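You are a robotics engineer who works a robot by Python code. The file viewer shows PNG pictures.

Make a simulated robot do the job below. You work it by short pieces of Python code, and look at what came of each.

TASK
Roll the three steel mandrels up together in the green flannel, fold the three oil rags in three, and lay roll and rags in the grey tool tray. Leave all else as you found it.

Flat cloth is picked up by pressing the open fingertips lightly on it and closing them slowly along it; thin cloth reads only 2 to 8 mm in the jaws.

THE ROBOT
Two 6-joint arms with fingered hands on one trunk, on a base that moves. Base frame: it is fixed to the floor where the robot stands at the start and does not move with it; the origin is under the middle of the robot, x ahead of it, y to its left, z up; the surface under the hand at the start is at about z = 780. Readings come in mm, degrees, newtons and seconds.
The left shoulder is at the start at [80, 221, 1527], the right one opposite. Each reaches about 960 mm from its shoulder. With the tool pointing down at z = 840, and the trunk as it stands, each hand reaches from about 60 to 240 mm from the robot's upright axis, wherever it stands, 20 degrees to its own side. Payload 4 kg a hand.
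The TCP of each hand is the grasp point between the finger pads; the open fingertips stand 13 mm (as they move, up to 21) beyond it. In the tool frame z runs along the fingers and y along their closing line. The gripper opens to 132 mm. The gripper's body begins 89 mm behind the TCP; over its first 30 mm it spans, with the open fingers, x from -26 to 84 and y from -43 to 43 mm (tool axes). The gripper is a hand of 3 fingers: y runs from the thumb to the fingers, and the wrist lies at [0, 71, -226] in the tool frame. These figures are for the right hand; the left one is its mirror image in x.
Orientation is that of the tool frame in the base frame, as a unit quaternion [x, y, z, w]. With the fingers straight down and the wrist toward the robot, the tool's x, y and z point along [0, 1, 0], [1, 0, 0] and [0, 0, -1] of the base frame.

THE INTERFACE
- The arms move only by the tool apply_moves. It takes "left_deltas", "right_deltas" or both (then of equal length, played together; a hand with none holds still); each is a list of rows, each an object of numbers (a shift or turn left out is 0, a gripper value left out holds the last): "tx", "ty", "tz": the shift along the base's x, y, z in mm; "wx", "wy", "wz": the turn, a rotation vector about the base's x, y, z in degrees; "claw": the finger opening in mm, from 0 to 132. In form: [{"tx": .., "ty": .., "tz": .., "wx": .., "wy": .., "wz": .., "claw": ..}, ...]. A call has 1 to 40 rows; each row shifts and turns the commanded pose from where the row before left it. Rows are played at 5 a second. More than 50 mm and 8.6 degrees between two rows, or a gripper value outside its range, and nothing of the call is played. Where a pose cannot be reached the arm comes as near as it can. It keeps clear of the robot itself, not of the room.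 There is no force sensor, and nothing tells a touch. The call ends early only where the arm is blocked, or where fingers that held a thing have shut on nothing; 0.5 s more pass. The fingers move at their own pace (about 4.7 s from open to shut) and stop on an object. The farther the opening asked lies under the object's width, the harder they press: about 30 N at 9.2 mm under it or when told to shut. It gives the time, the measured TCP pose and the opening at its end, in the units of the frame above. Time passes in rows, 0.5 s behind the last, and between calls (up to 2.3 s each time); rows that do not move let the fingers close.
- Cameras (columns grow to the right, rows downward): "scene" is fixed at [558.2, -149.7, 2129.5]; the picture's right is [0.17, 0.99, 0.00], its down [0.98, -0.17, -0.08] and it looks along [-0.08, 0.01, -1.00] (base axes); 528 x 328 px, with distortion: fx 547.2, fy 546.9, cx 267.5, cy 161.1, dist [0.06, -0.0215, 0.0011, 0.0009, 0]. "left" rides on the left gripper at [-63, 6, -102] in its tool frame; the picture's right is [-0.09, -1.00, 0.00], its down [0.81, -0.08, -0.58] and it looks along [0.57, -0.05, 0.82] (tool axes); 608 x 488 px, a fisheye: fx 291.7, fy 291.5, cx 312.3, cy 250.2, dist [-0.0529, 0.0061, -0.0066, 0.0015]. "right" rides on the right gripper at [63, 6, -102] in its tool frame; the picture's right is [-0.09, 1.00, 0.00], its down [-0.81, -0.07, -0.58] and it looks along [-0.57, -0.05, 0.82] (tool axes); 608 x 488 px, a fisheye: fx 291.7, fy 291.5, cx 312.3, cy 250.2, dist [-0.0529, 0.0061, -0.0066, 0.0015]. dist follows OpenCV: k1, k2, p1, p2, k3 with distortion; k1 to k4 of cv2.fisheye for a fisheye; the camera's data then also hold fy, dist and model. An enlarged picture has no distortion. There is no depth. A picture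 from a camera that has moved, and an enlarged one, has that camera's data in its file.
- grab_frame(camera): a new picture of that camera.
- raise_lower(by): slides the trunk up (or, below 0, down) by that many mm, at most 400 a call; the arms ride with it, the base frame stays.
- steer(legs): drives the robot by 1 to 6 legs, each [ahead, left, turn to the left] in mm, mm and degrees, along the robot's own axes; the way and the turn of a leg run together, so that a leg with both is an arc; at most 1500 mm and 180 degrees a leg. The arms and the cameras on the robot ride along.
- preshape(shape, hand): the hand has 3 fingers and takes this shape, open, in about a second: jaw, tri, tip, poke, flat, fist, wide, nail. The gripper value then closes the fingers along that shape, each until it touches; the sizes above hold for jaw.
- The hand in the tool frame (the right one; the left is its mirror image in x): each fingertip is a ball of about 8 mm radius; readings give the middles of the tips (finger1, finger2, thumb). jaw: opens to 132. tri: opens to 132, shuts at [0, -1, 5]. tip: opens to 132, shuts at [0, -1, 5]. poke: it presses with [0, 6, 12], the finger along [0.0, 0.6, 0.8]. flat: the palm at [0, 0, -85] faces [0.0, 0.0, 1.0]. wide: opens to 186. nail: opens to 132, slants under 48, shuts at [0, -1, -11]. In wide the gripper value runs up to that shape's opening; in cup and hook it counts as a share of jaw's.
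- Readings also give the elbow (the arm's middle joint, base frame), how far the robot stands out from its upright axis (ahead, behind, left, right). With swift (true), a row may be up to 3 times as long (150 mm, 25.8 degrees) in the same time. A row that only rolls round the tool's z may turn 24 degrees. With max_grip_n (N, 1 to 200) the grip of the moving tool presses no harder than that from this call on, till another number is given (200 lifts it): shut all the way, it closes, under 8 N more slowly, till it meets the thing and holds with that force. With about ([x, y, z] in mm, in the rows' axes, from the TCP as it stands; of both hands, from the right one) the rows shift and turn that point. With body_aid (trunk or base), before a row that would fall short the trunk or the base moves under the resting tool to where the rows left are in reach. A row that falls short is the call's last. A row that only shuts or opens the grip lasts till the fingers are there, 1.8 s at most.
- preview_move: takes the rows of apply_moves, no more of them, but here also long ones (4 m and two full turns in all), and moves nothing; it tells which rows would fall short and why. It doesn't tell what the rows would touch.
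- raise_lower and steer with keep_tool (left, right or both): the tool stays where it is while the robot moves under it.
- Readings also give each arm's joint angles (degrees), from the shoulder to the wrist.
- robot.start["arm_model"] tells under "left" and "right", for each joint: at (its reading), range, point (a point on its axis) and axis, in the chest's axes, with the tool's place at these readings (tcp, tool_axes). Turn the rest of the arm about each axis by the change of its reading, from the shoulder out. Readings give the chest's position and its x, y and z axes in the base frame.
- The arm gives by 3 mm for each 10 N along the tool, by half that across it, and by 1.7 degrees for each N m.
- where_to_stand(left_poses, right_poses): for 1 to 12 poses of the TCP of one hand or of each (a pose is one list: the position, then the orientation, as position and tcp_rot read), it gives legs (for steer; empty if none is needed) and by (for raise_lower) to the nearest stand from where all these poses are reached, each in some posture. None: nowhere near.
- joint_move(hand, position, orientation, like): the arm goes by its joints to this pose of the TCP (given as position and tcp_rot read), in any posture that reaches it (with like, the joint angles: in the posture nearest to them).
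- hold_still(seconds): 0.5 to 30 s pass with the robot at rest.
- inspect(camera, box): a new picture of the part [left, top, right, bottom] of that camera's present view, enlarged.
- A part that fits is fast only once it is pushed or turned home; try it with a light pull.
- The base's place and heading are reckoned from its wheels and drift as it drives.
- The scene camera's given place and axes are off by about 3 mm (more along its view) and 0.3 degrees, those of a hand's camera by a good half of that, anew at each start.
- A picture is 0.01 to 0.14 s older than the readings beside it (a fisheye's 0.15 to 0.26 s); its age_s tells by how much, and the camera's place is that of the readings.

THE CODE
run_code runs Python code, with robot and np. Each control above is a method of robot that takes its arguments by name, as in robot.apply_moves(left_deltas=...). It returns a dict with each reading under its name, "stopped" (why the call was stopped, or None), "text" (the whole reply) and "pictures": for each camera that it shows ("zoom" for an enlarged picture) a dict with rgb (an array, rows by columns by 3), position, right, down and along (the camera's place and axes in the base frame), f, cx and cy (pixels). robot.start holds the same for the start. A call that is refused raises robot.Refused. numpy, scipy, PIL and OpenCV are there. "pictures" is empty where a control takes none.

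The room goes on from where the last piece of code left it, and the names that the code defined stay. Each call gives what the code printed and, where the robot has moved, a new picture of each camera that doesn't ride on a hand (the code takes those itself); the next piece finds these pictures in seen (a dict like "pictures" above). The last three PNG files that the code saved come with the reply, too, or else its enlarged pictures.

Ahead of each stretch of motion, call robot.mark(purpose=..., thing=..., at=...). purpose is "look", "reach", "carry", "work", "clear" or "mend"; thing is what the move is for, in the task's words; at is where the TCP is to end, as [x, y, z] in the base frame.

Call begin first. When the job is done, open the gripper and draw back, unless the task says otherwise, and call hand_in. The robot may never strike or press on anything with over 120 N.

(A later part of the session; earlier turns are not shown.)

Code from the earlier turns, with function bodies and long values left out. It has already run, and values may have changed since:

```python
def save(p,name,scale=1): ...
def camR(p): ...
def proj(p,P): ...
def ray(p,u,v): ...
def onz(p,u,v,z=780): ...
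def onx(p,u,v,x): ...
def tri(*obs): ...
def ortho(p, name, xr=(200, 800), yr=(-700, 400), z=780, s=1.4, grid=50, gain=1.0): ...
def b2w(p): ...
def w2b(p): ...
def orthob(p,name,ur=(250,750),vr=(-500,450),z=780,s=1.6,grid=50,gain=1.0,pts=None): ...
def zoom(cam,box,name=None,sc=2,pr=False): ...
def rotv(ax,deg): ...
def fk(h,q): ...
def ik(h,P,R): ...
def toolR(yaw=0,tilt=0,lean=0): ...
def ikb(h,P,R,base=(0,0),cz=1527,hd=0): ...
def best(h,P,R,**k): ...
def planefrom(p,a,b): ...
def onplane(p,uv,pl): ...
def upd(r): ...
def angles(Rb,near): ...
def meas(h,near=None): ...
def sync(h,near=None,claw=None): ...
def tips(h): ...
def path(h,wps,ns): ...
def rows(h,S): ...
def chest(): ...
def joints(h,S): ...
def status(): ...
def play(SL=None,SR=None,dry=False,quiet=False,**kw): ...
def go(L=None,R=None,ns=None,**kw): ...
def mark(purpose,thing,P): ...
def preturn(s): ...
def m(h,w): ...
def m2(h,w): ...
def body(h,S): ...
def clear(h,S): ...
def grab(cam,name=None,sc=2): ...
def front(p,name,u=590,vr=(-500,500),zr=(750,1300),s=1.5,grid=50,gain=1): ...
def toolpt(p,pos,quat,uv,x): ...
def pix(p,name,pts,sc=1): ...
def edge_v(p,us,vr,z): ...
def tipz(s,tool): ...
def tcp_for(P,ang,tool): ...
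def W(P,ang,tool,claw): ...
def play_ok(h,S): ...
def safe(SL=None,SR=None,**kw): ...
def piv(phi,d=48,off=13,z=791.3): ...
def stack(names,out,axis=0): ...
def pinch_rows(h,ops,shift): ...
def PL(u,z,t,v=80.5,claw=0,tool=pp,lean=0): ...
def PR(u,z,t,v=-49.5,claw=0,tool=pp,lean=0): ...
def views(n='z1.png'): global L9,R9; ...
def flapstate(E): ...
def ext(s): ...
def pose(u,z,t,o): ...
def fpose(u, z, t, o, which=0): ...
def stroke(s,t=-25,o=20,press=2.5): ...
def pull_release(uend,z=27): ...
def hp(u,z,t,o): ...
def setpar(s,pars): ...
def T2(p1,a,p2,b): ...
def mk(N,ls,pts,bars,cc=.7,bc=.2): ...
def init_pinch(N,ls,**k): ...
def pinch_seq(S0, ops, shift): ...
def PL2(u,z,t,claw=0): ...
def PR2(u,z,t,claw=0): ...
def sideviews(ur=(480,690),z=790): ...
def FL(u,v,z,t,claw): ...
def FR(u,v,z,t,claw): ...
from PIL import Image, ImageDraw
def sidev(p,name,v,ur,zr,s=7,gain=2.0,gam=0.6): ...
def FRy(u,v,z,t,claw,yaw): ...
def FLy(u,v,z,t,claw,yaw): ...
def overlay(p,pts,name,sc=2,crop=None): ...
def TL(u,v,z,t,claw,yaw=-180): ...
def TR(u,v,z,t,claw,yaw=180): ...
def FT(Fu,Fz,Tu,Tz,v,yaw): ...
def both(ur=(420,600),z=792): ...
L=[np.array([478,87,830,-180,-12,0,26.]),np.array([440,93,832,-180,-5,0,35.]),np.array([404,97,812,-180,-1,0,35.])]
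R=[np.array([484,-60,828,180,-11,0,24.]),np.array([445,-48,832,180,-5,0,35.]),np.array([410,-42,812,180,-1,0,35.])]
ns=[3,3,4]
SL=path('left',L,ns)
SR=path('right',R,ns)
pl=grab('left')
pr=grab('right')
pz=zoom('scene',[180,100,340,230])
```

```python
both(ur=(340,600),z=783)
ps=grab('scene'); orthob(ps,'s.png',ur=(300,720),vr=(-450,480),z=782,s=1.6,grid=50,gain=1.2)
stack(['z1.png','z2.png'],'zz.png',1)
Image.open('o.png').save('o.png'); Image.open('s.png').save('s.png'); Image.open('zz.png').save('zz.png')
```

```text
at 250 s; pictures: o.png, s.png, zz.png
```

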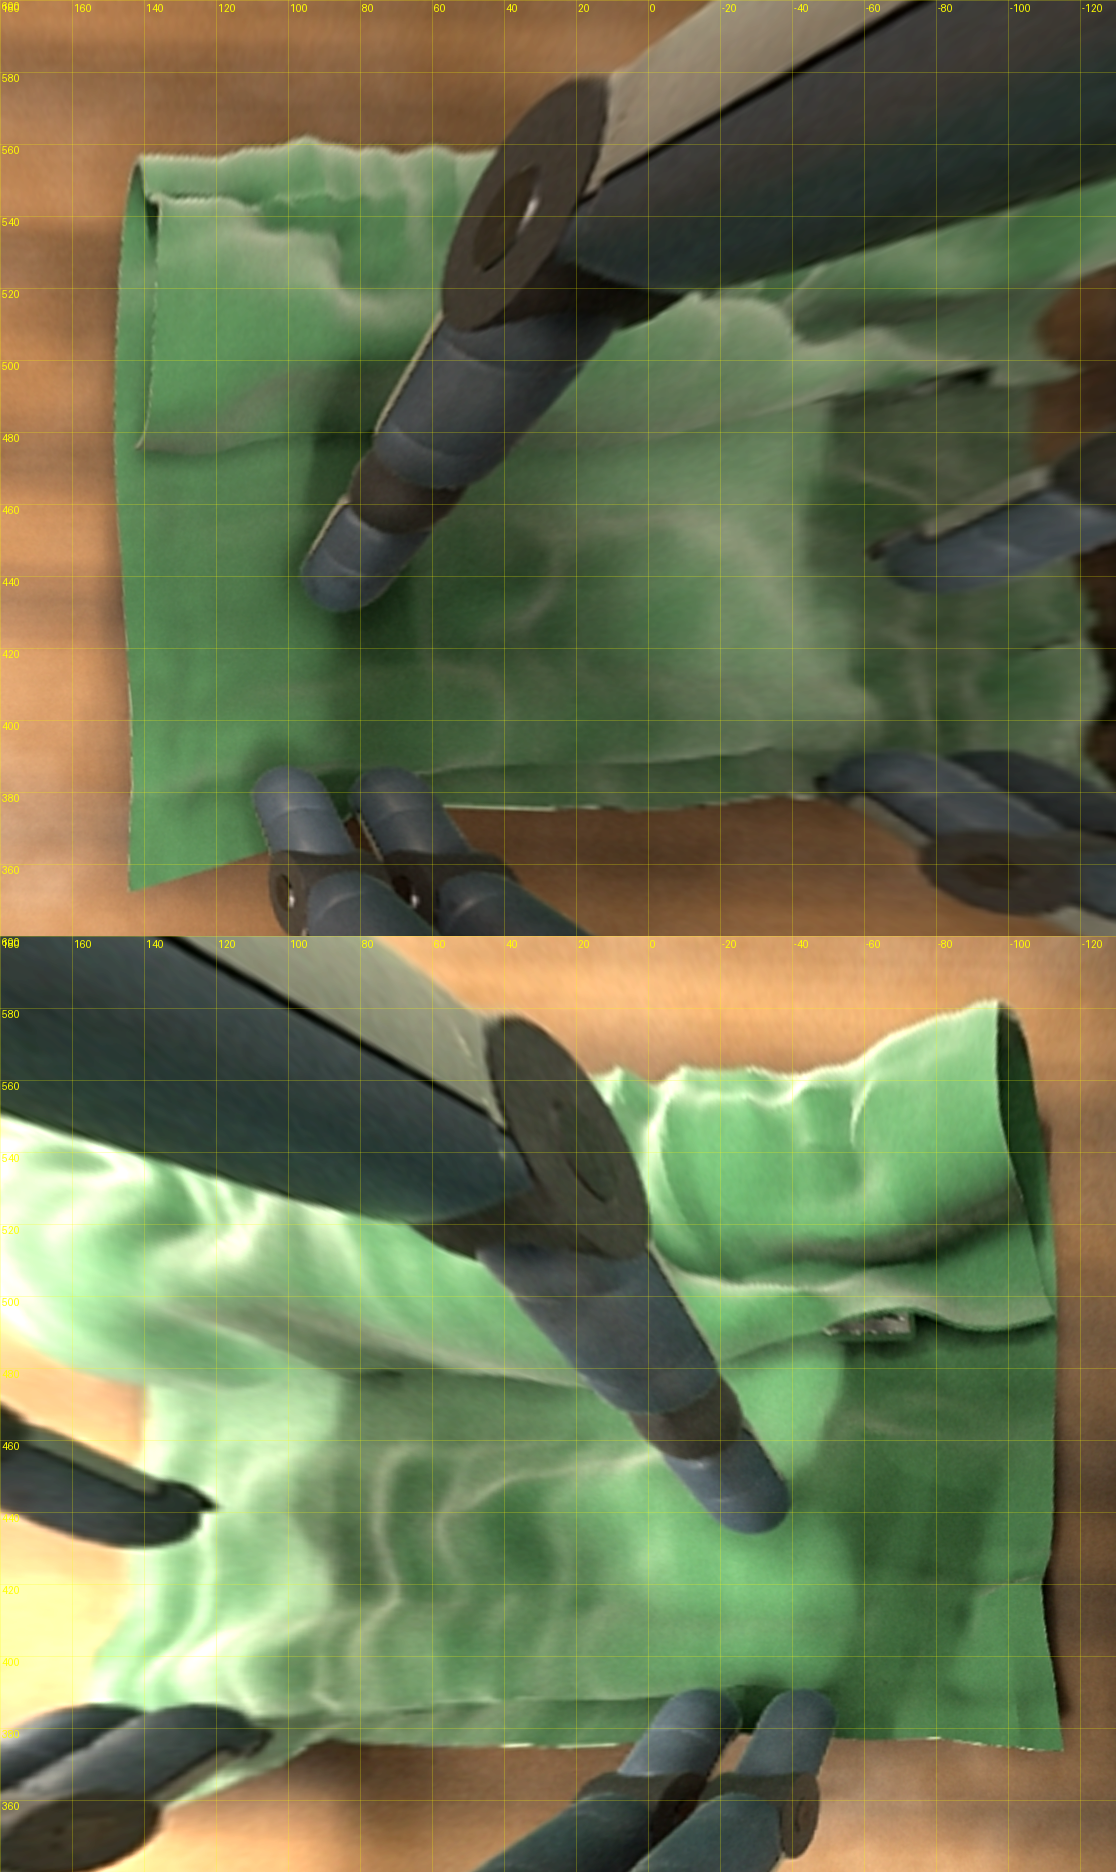

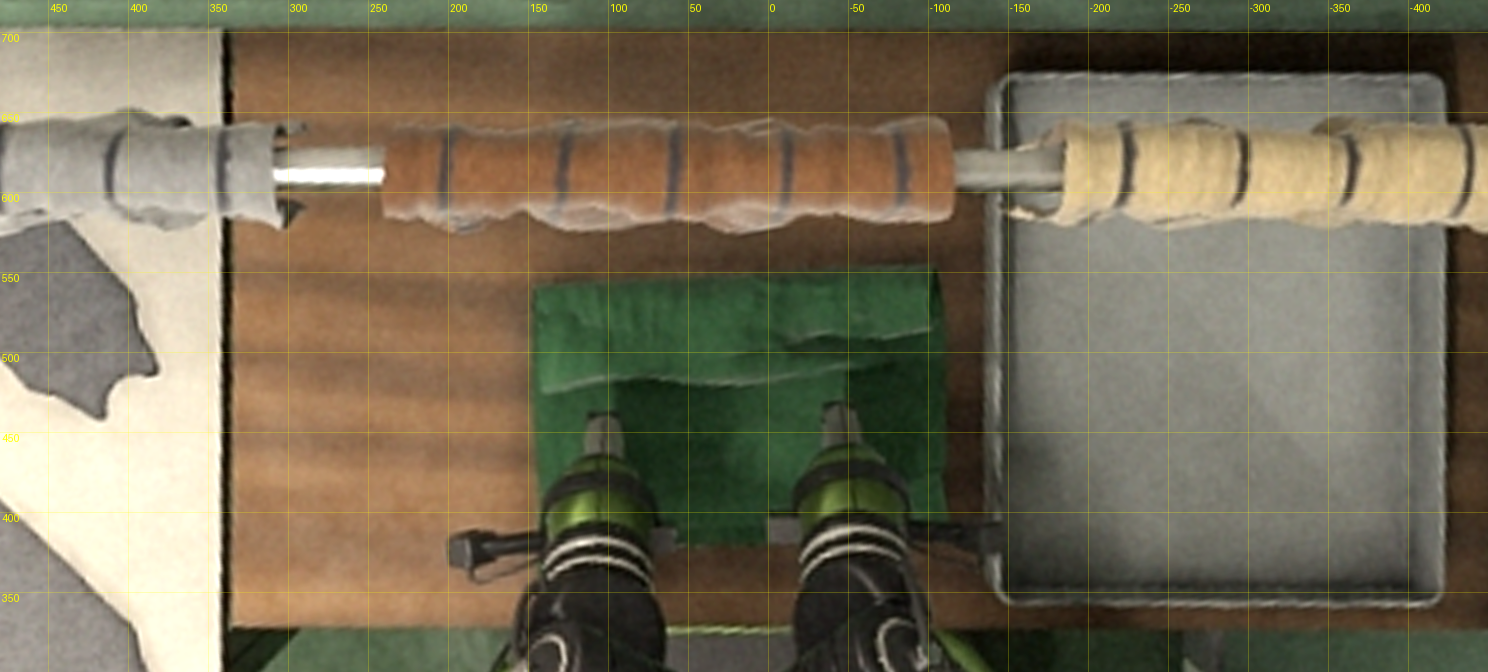

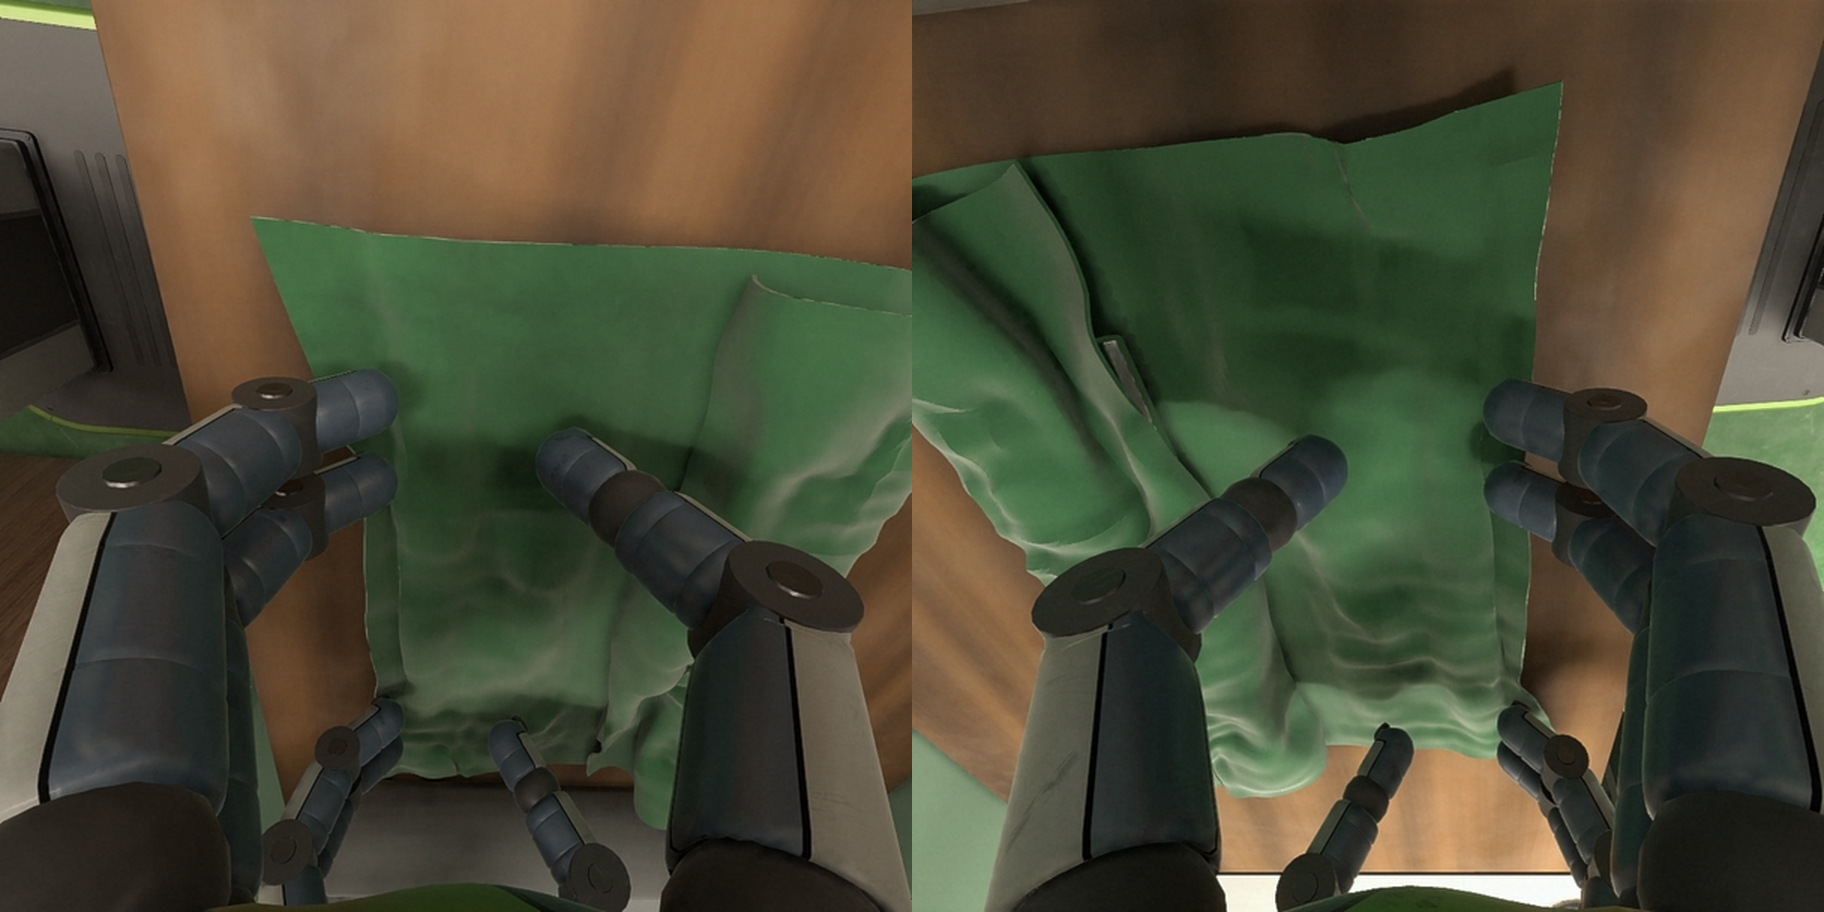

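```python
mark('reach','green flannel',[407,97,793.2])
SL0=np.array([406,97,793.2,-180,-1,0,35.]); SR0=np.array([412.5,-42,793.4,180,-1,0,35.])
SL=np.vstack([path('left',[SL0],[3]),[SL0],pinch_seq(SL0,[31,27,23,19,15,12,0,0,0],-0.8)])
SR=np.vstack([path('right',[SR0],[3]),[SR0],pinch_seq(SR0,[31,27,23,19,15,12,0,0,0],-0.8)])
r=safe(SL,SR,max_grip_n=25)
both(ur=(340,600),z=786)
stack(['z1.png','z2.png'],'zz.png',1)
Image.open('o.png').save('o.png'); Image.open('zz.png').save('zz.png')
```

```text
left cmd [418.4, 97.0, 793.2, -180.0, -1.0, 0.0, 0.0] 
    meas [419.8, 96.4, 792.8, -180.0, -1.0, 0.3, 7.0] q [-25.1, -9.8, 0.0, 83.2, -26.7, -38.1, -138.8] 
    tips [[413.6, 108.1, 789.7], [413.7, 83.9, 789.7], [424.8, 96.2, 792.6]]
right cmd [424.9, -42.0, 793.4, 180.0, -1.0, 0.0, 0.0] 
    meas [425.2, -41.6, 793.3, 180.0, -1.2, 0.3, 4.1] q [-33.9, -4.8, 0.0, 78.5, -33.1, -42.7, -127.8] 
    tips [[422.9, -54.0, 791.4], [422.2, -30.1, 791.2], [426.3, -41.6, 794.4]]
t 253.5 chest [1.6, -0.4, 1527.2] base [-2.6, -0.8, -20.8] stopped None
at 254 s; pictures: scene, z2.png, o.png, zz.png
```

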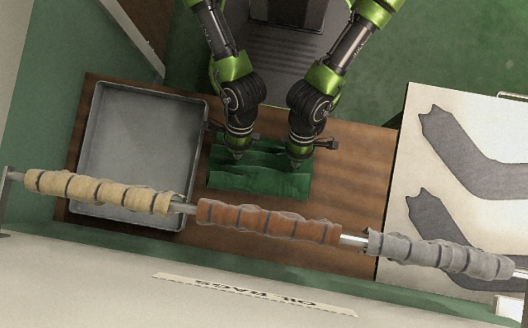

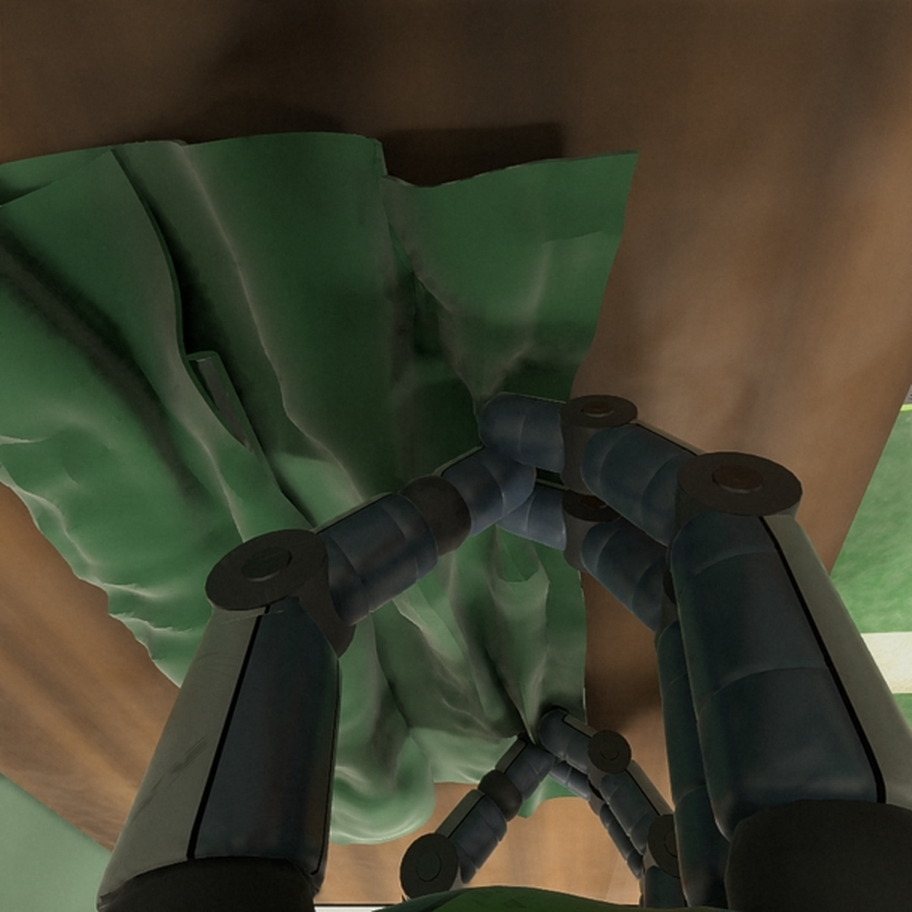

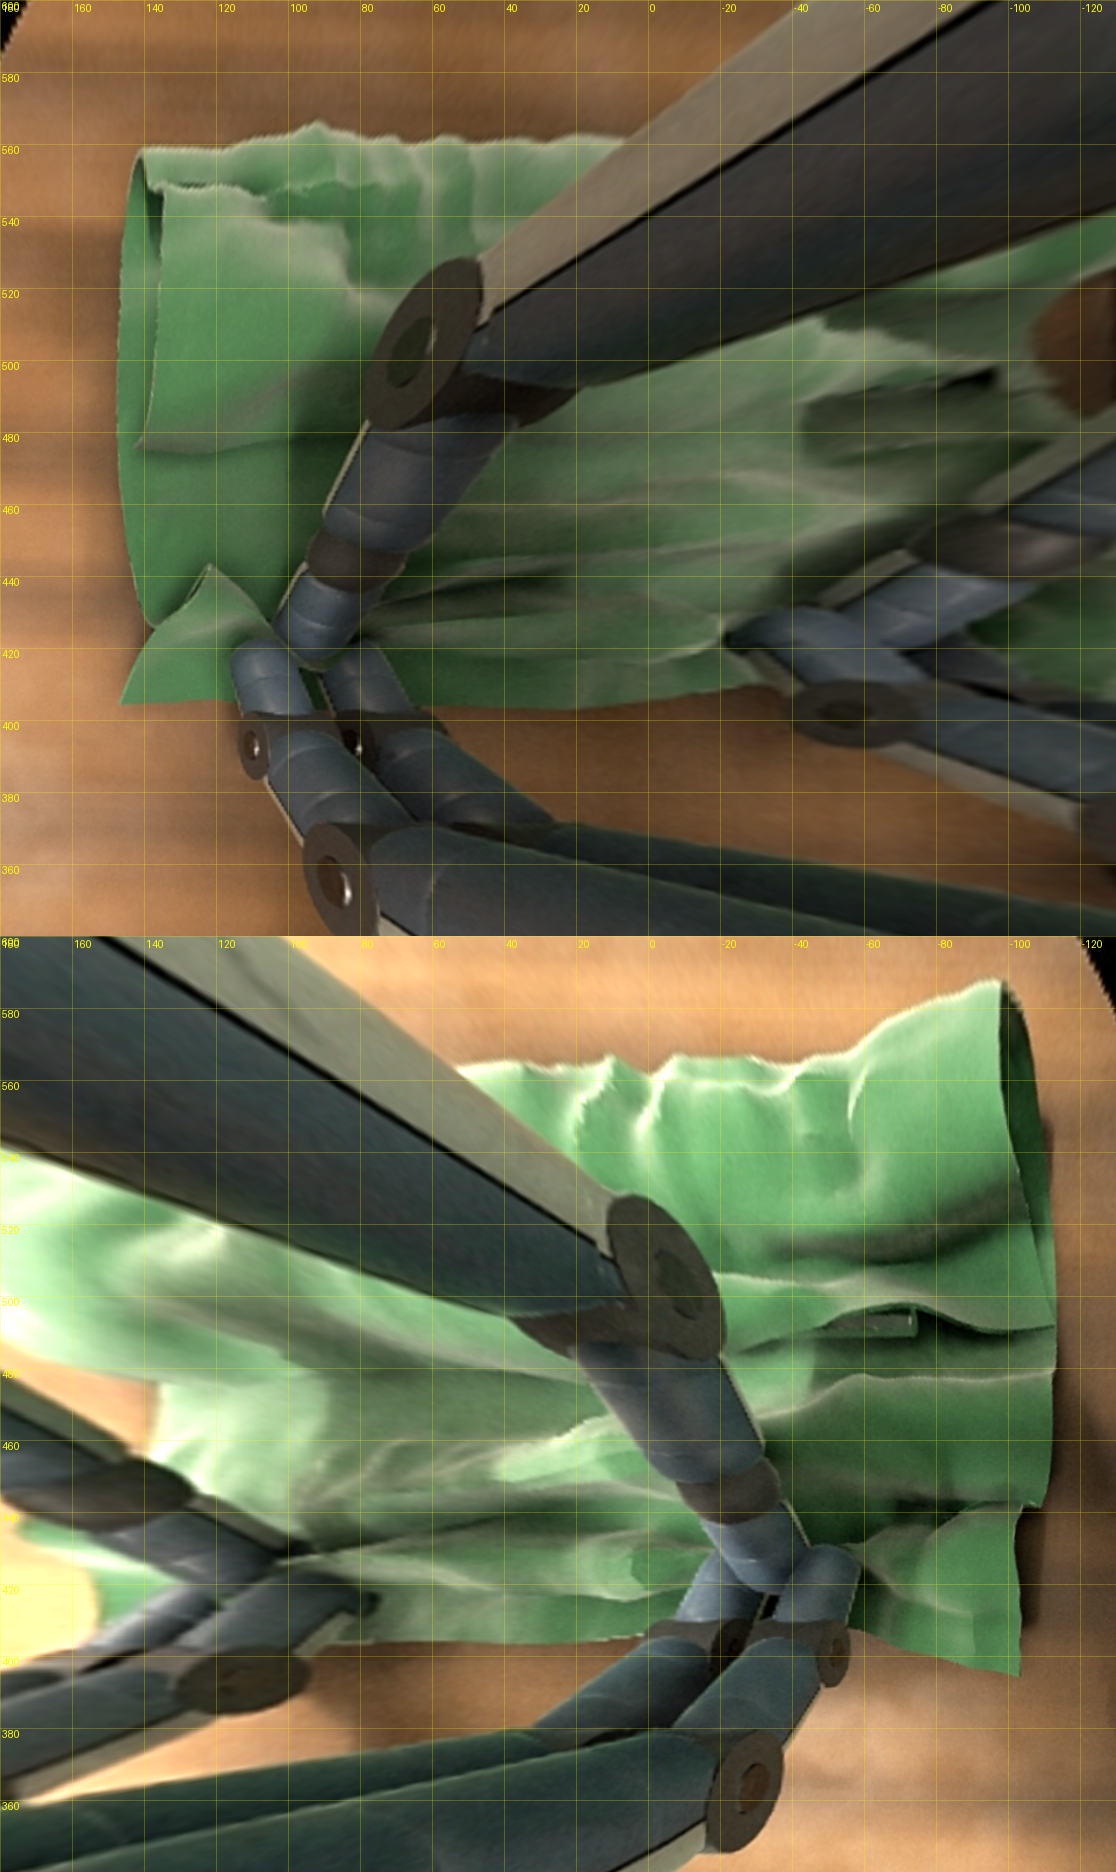

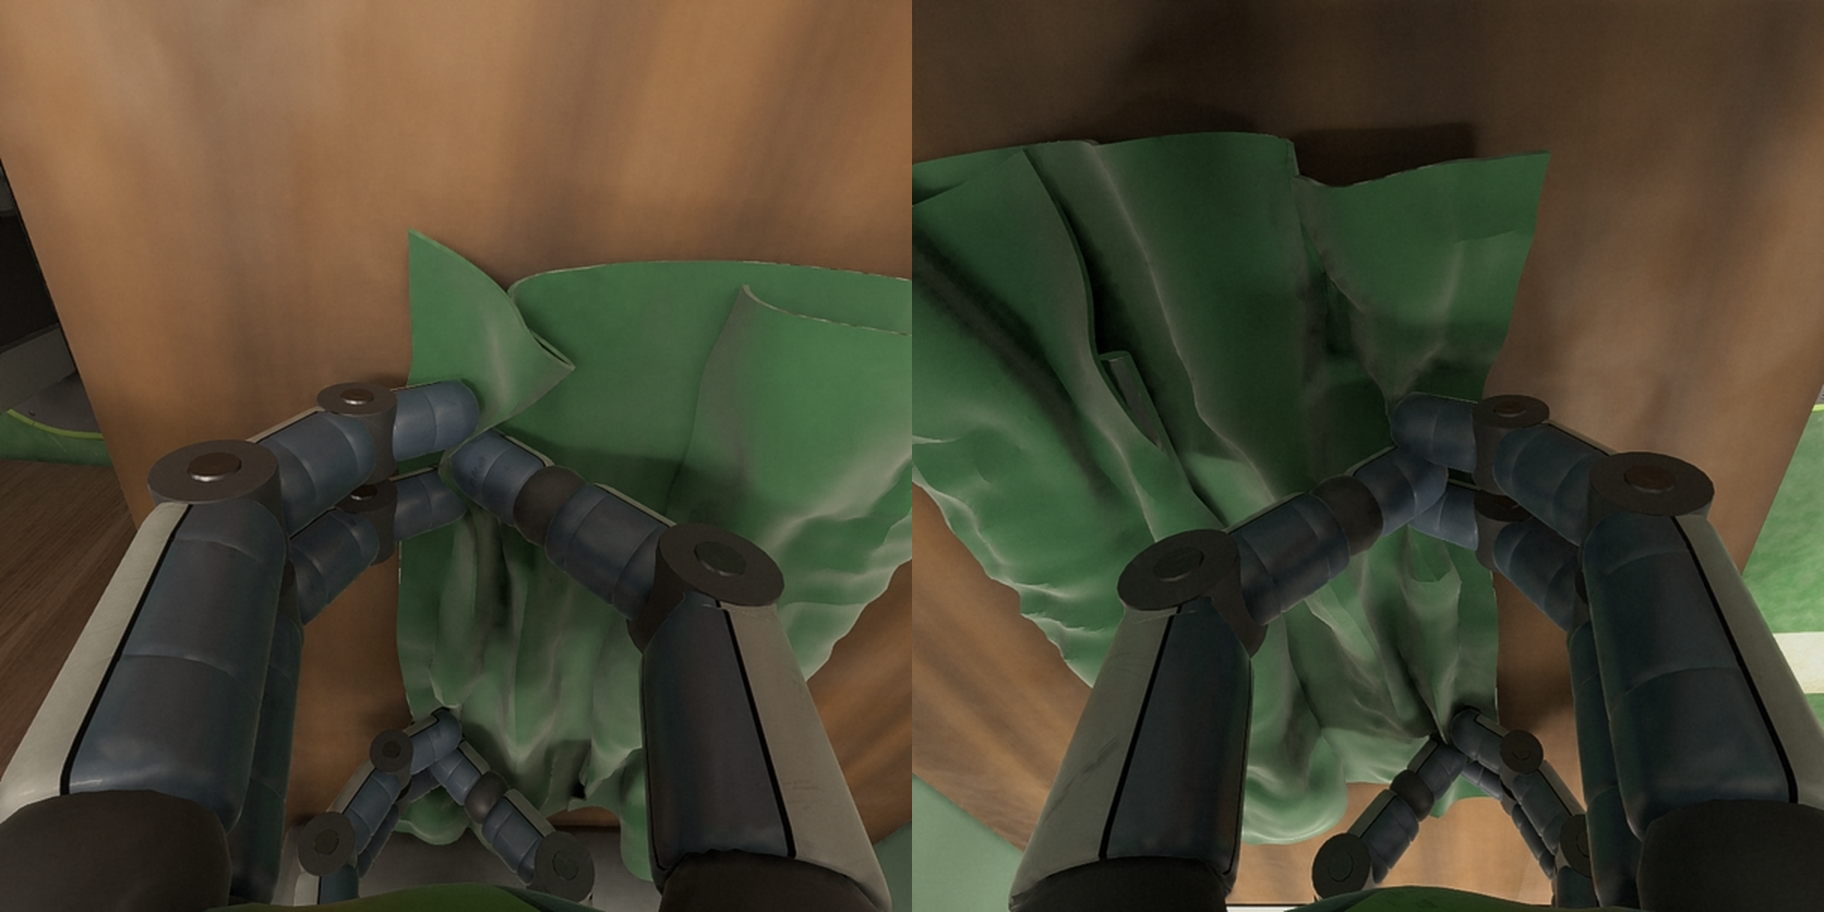

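```python
mark('mend','green flannel',[412,-42,792.3])
SR0=np.array([412.0,-42,793.2,180,-1.5,0,35.])
S=pinch_seq(SR0,[10,15,20,25,30,35],-0.8)
S1=np.array([412.0,-42,792.2,180,0.3,0,35.])
r=safe(None,np.vstack([S,[SR0],[S1]]))
both(ur=(340,600),z=784)
stack(['z1.png','z2.png'],'zz.png',1)
Image.open('o.png').save('o.png'); Image.open('zz.png').save('zz.png')
```

```text
left cmd [418.4, 97.0, 793.2, -180.0, -1.0, 0.0, 0.0] 
    meas [419.7, 96.4, 792.9, -180.0, -1.0, 0.3, 7.0] q [-25.1, -9.8, 0.0, 83.2, -26.7, -38.1, -138.8] 
    tips [[413.5, 108.0, 789.8], [413.6, 83.8, 789.8], [424.7, 96.2, 792.7]]
right cmd [412.0, -42.0, 792.2, 180.0, 0.3, 0.0, 35.0] 
    meas [413.0, -41.8, 793.8, 179.9, 0.1, -0.1, 31.6] q [-34.4, -6.0, 0.0, 80.0, -31.4, -43.8, -128.5] 
    tips [[390.4, -53.2, 789.4], [390.6, -29.5, 790.3], [435.0, -41.9, 791.2]]
t 256.0 chest [1.5, -0.5, 1527.3] base [-2.6, -0.8, -20.8] stopped None
at 257 s; pictures: scene, z2.png, o.png, zz.png
```

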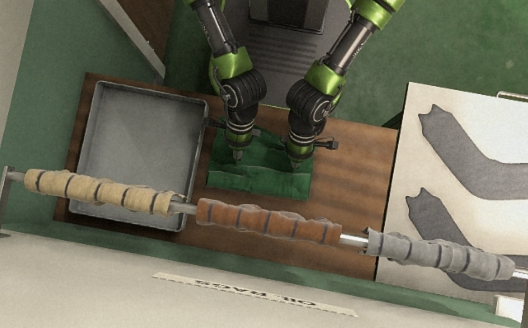

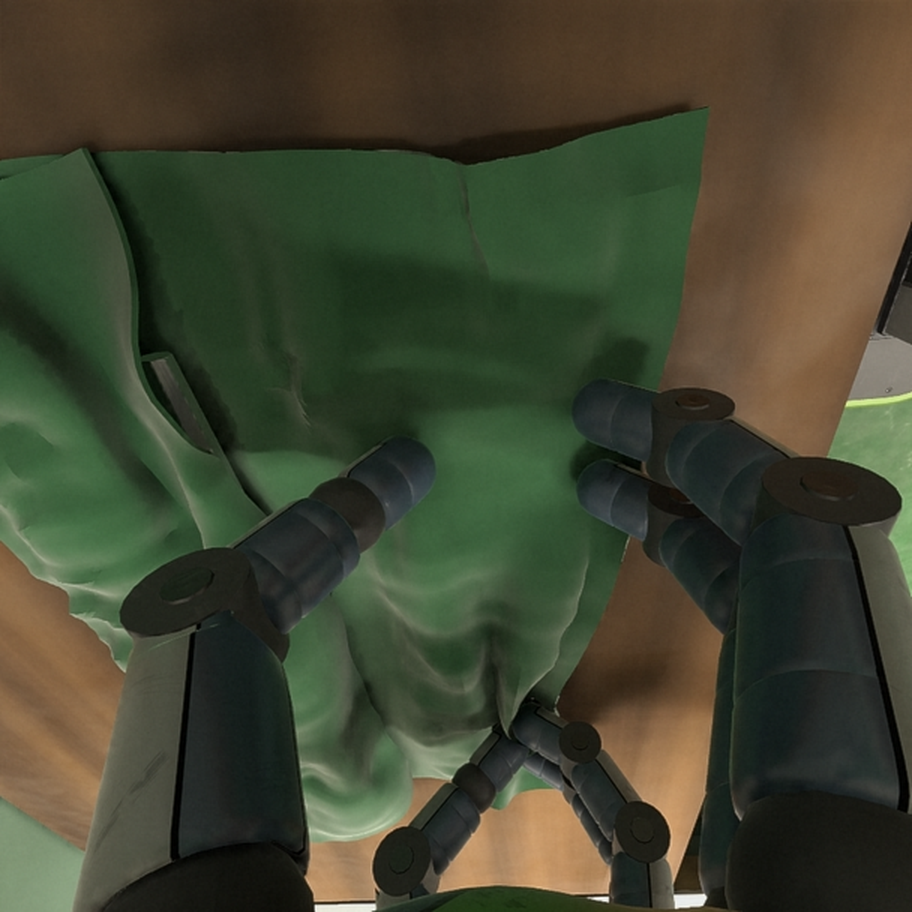

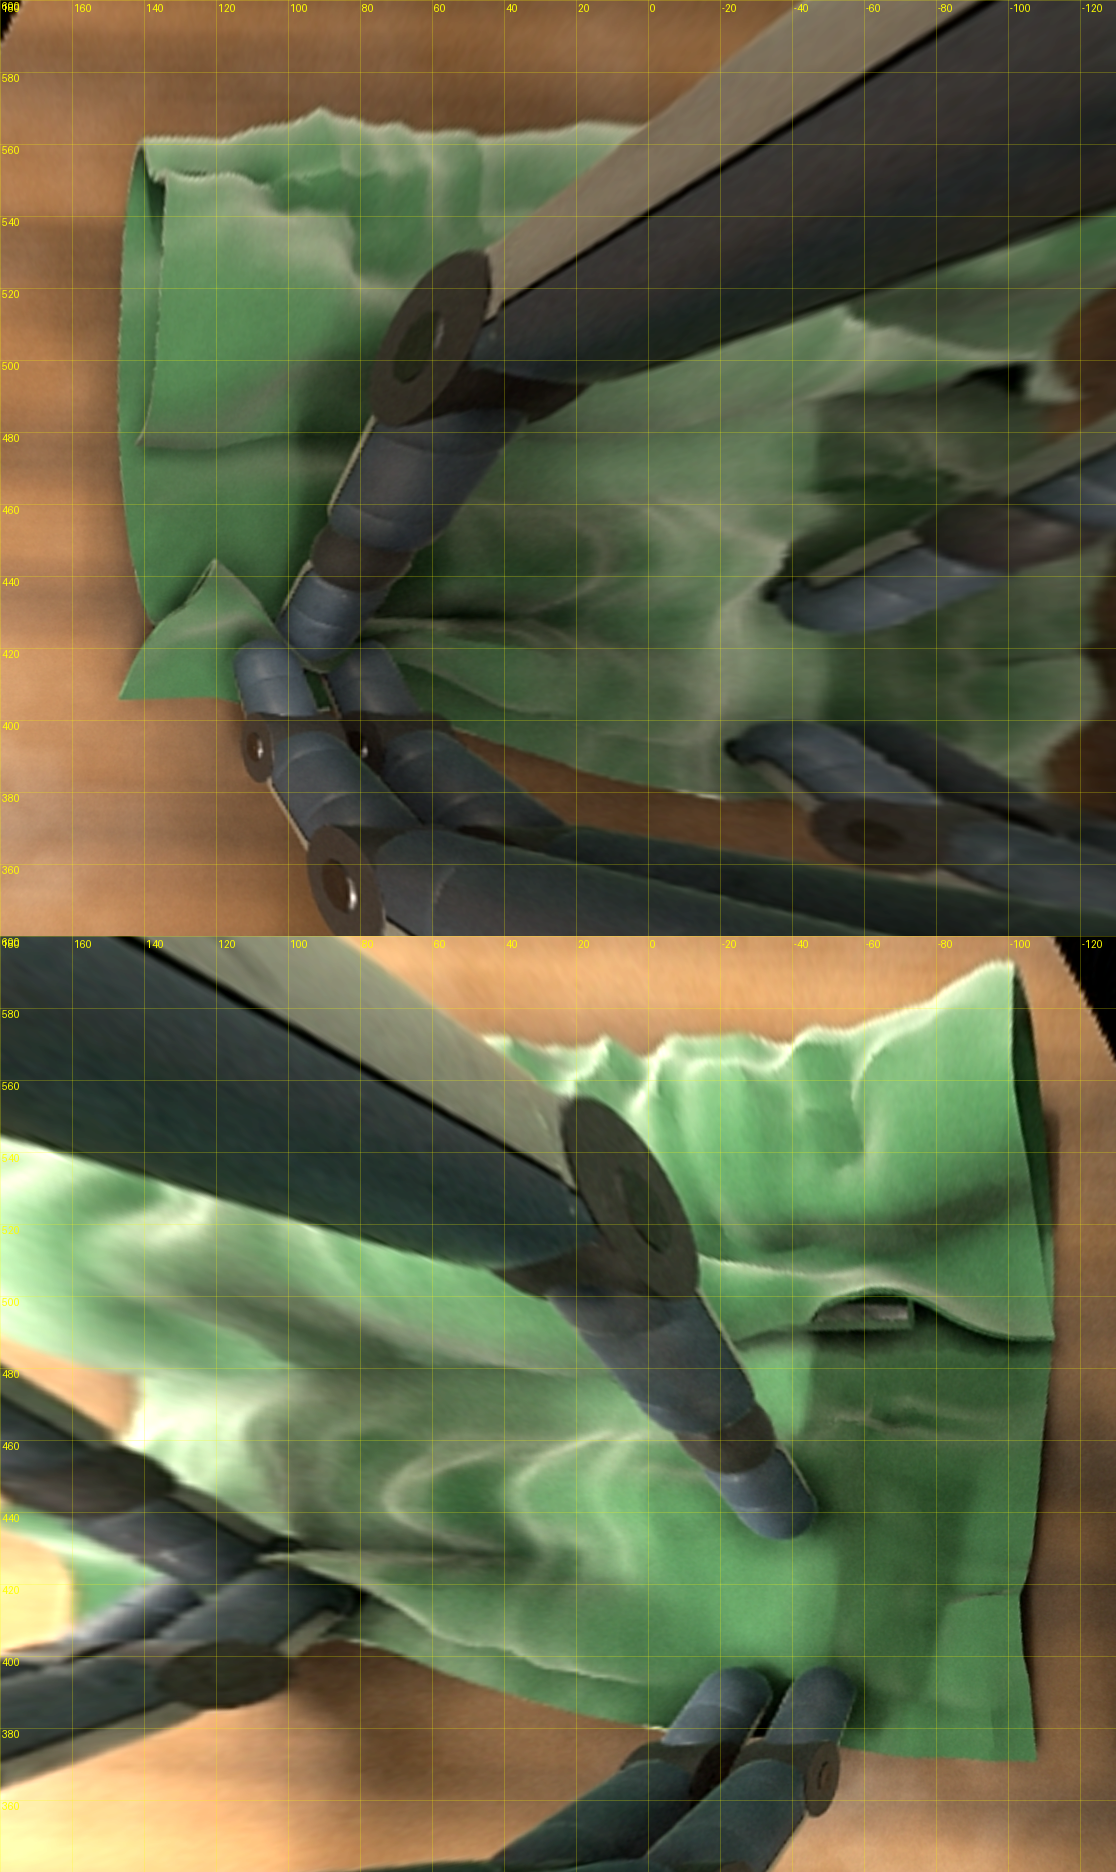

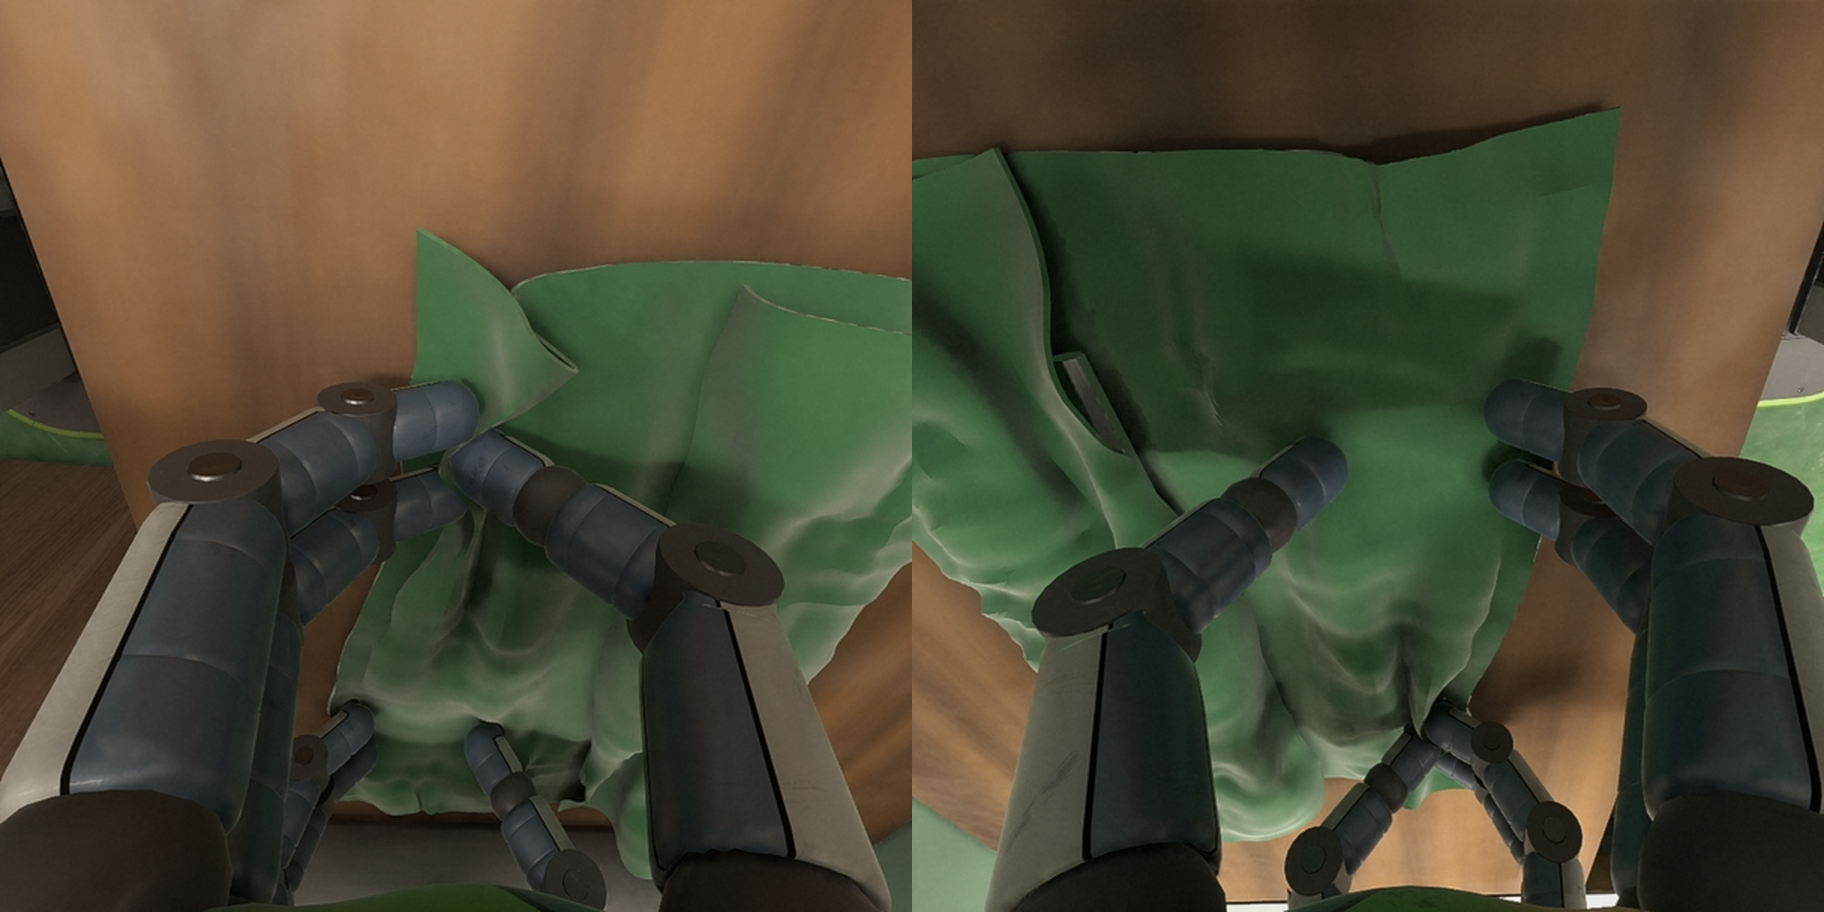

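```python
mark('reach','green flannel',[424,-42,792.3])
S1=np.array([412.0,-42,792.2,180,0.3,0,35.])
S=pinch_seq(S1,[28,24,20,16,12,0,0,0],-0.7); S[:,4]=np.linspace(0.6,1.5,len(S))
r=safe(None,S)
both(ur=(340,600),z=786)
stack(['z1.png','z2.png'],'zz.png',1)
Image.open('z2.png').save('z2.png')
```

```text
left cmd [418.4, 97.0, 793.2, -180.0, -1.0, 0.0, 0.0] 
    meas [419.7, 96.4, 792.9, -180.0, -1.0, 0.3, 7.0] q [-25.1, -9.8, 0.0, 83.2, -26.7, -38.1, -138.8] 
    tips [[413.5, 108.0, 789.8], [413.6, 83.8, 789.8], [424.7, 96.2, 792.7]]
right cmd [422.8, -42.0, 792.2, 180.0, 1.5, 0.0, 0.0] 
    meas [423.1, -41.8, 792.6, 179.9, 1.2, -0.0, 3.0] q [-33.0, -4.1, 0.0, 78.2, -29.6, -43.9, -130.9] 
    tips [[419.8, -53.5, 791.3], [419.5, -29.8, 791.1], [423.9, -42.4, 793.9]]
t 258.7 chest [1.3, -0.3, 1527.2] base [-2.6, -0.8, -20.8] stopped None
at 259 s; pictures: scene, z1.png, zz.png, z2.png
```

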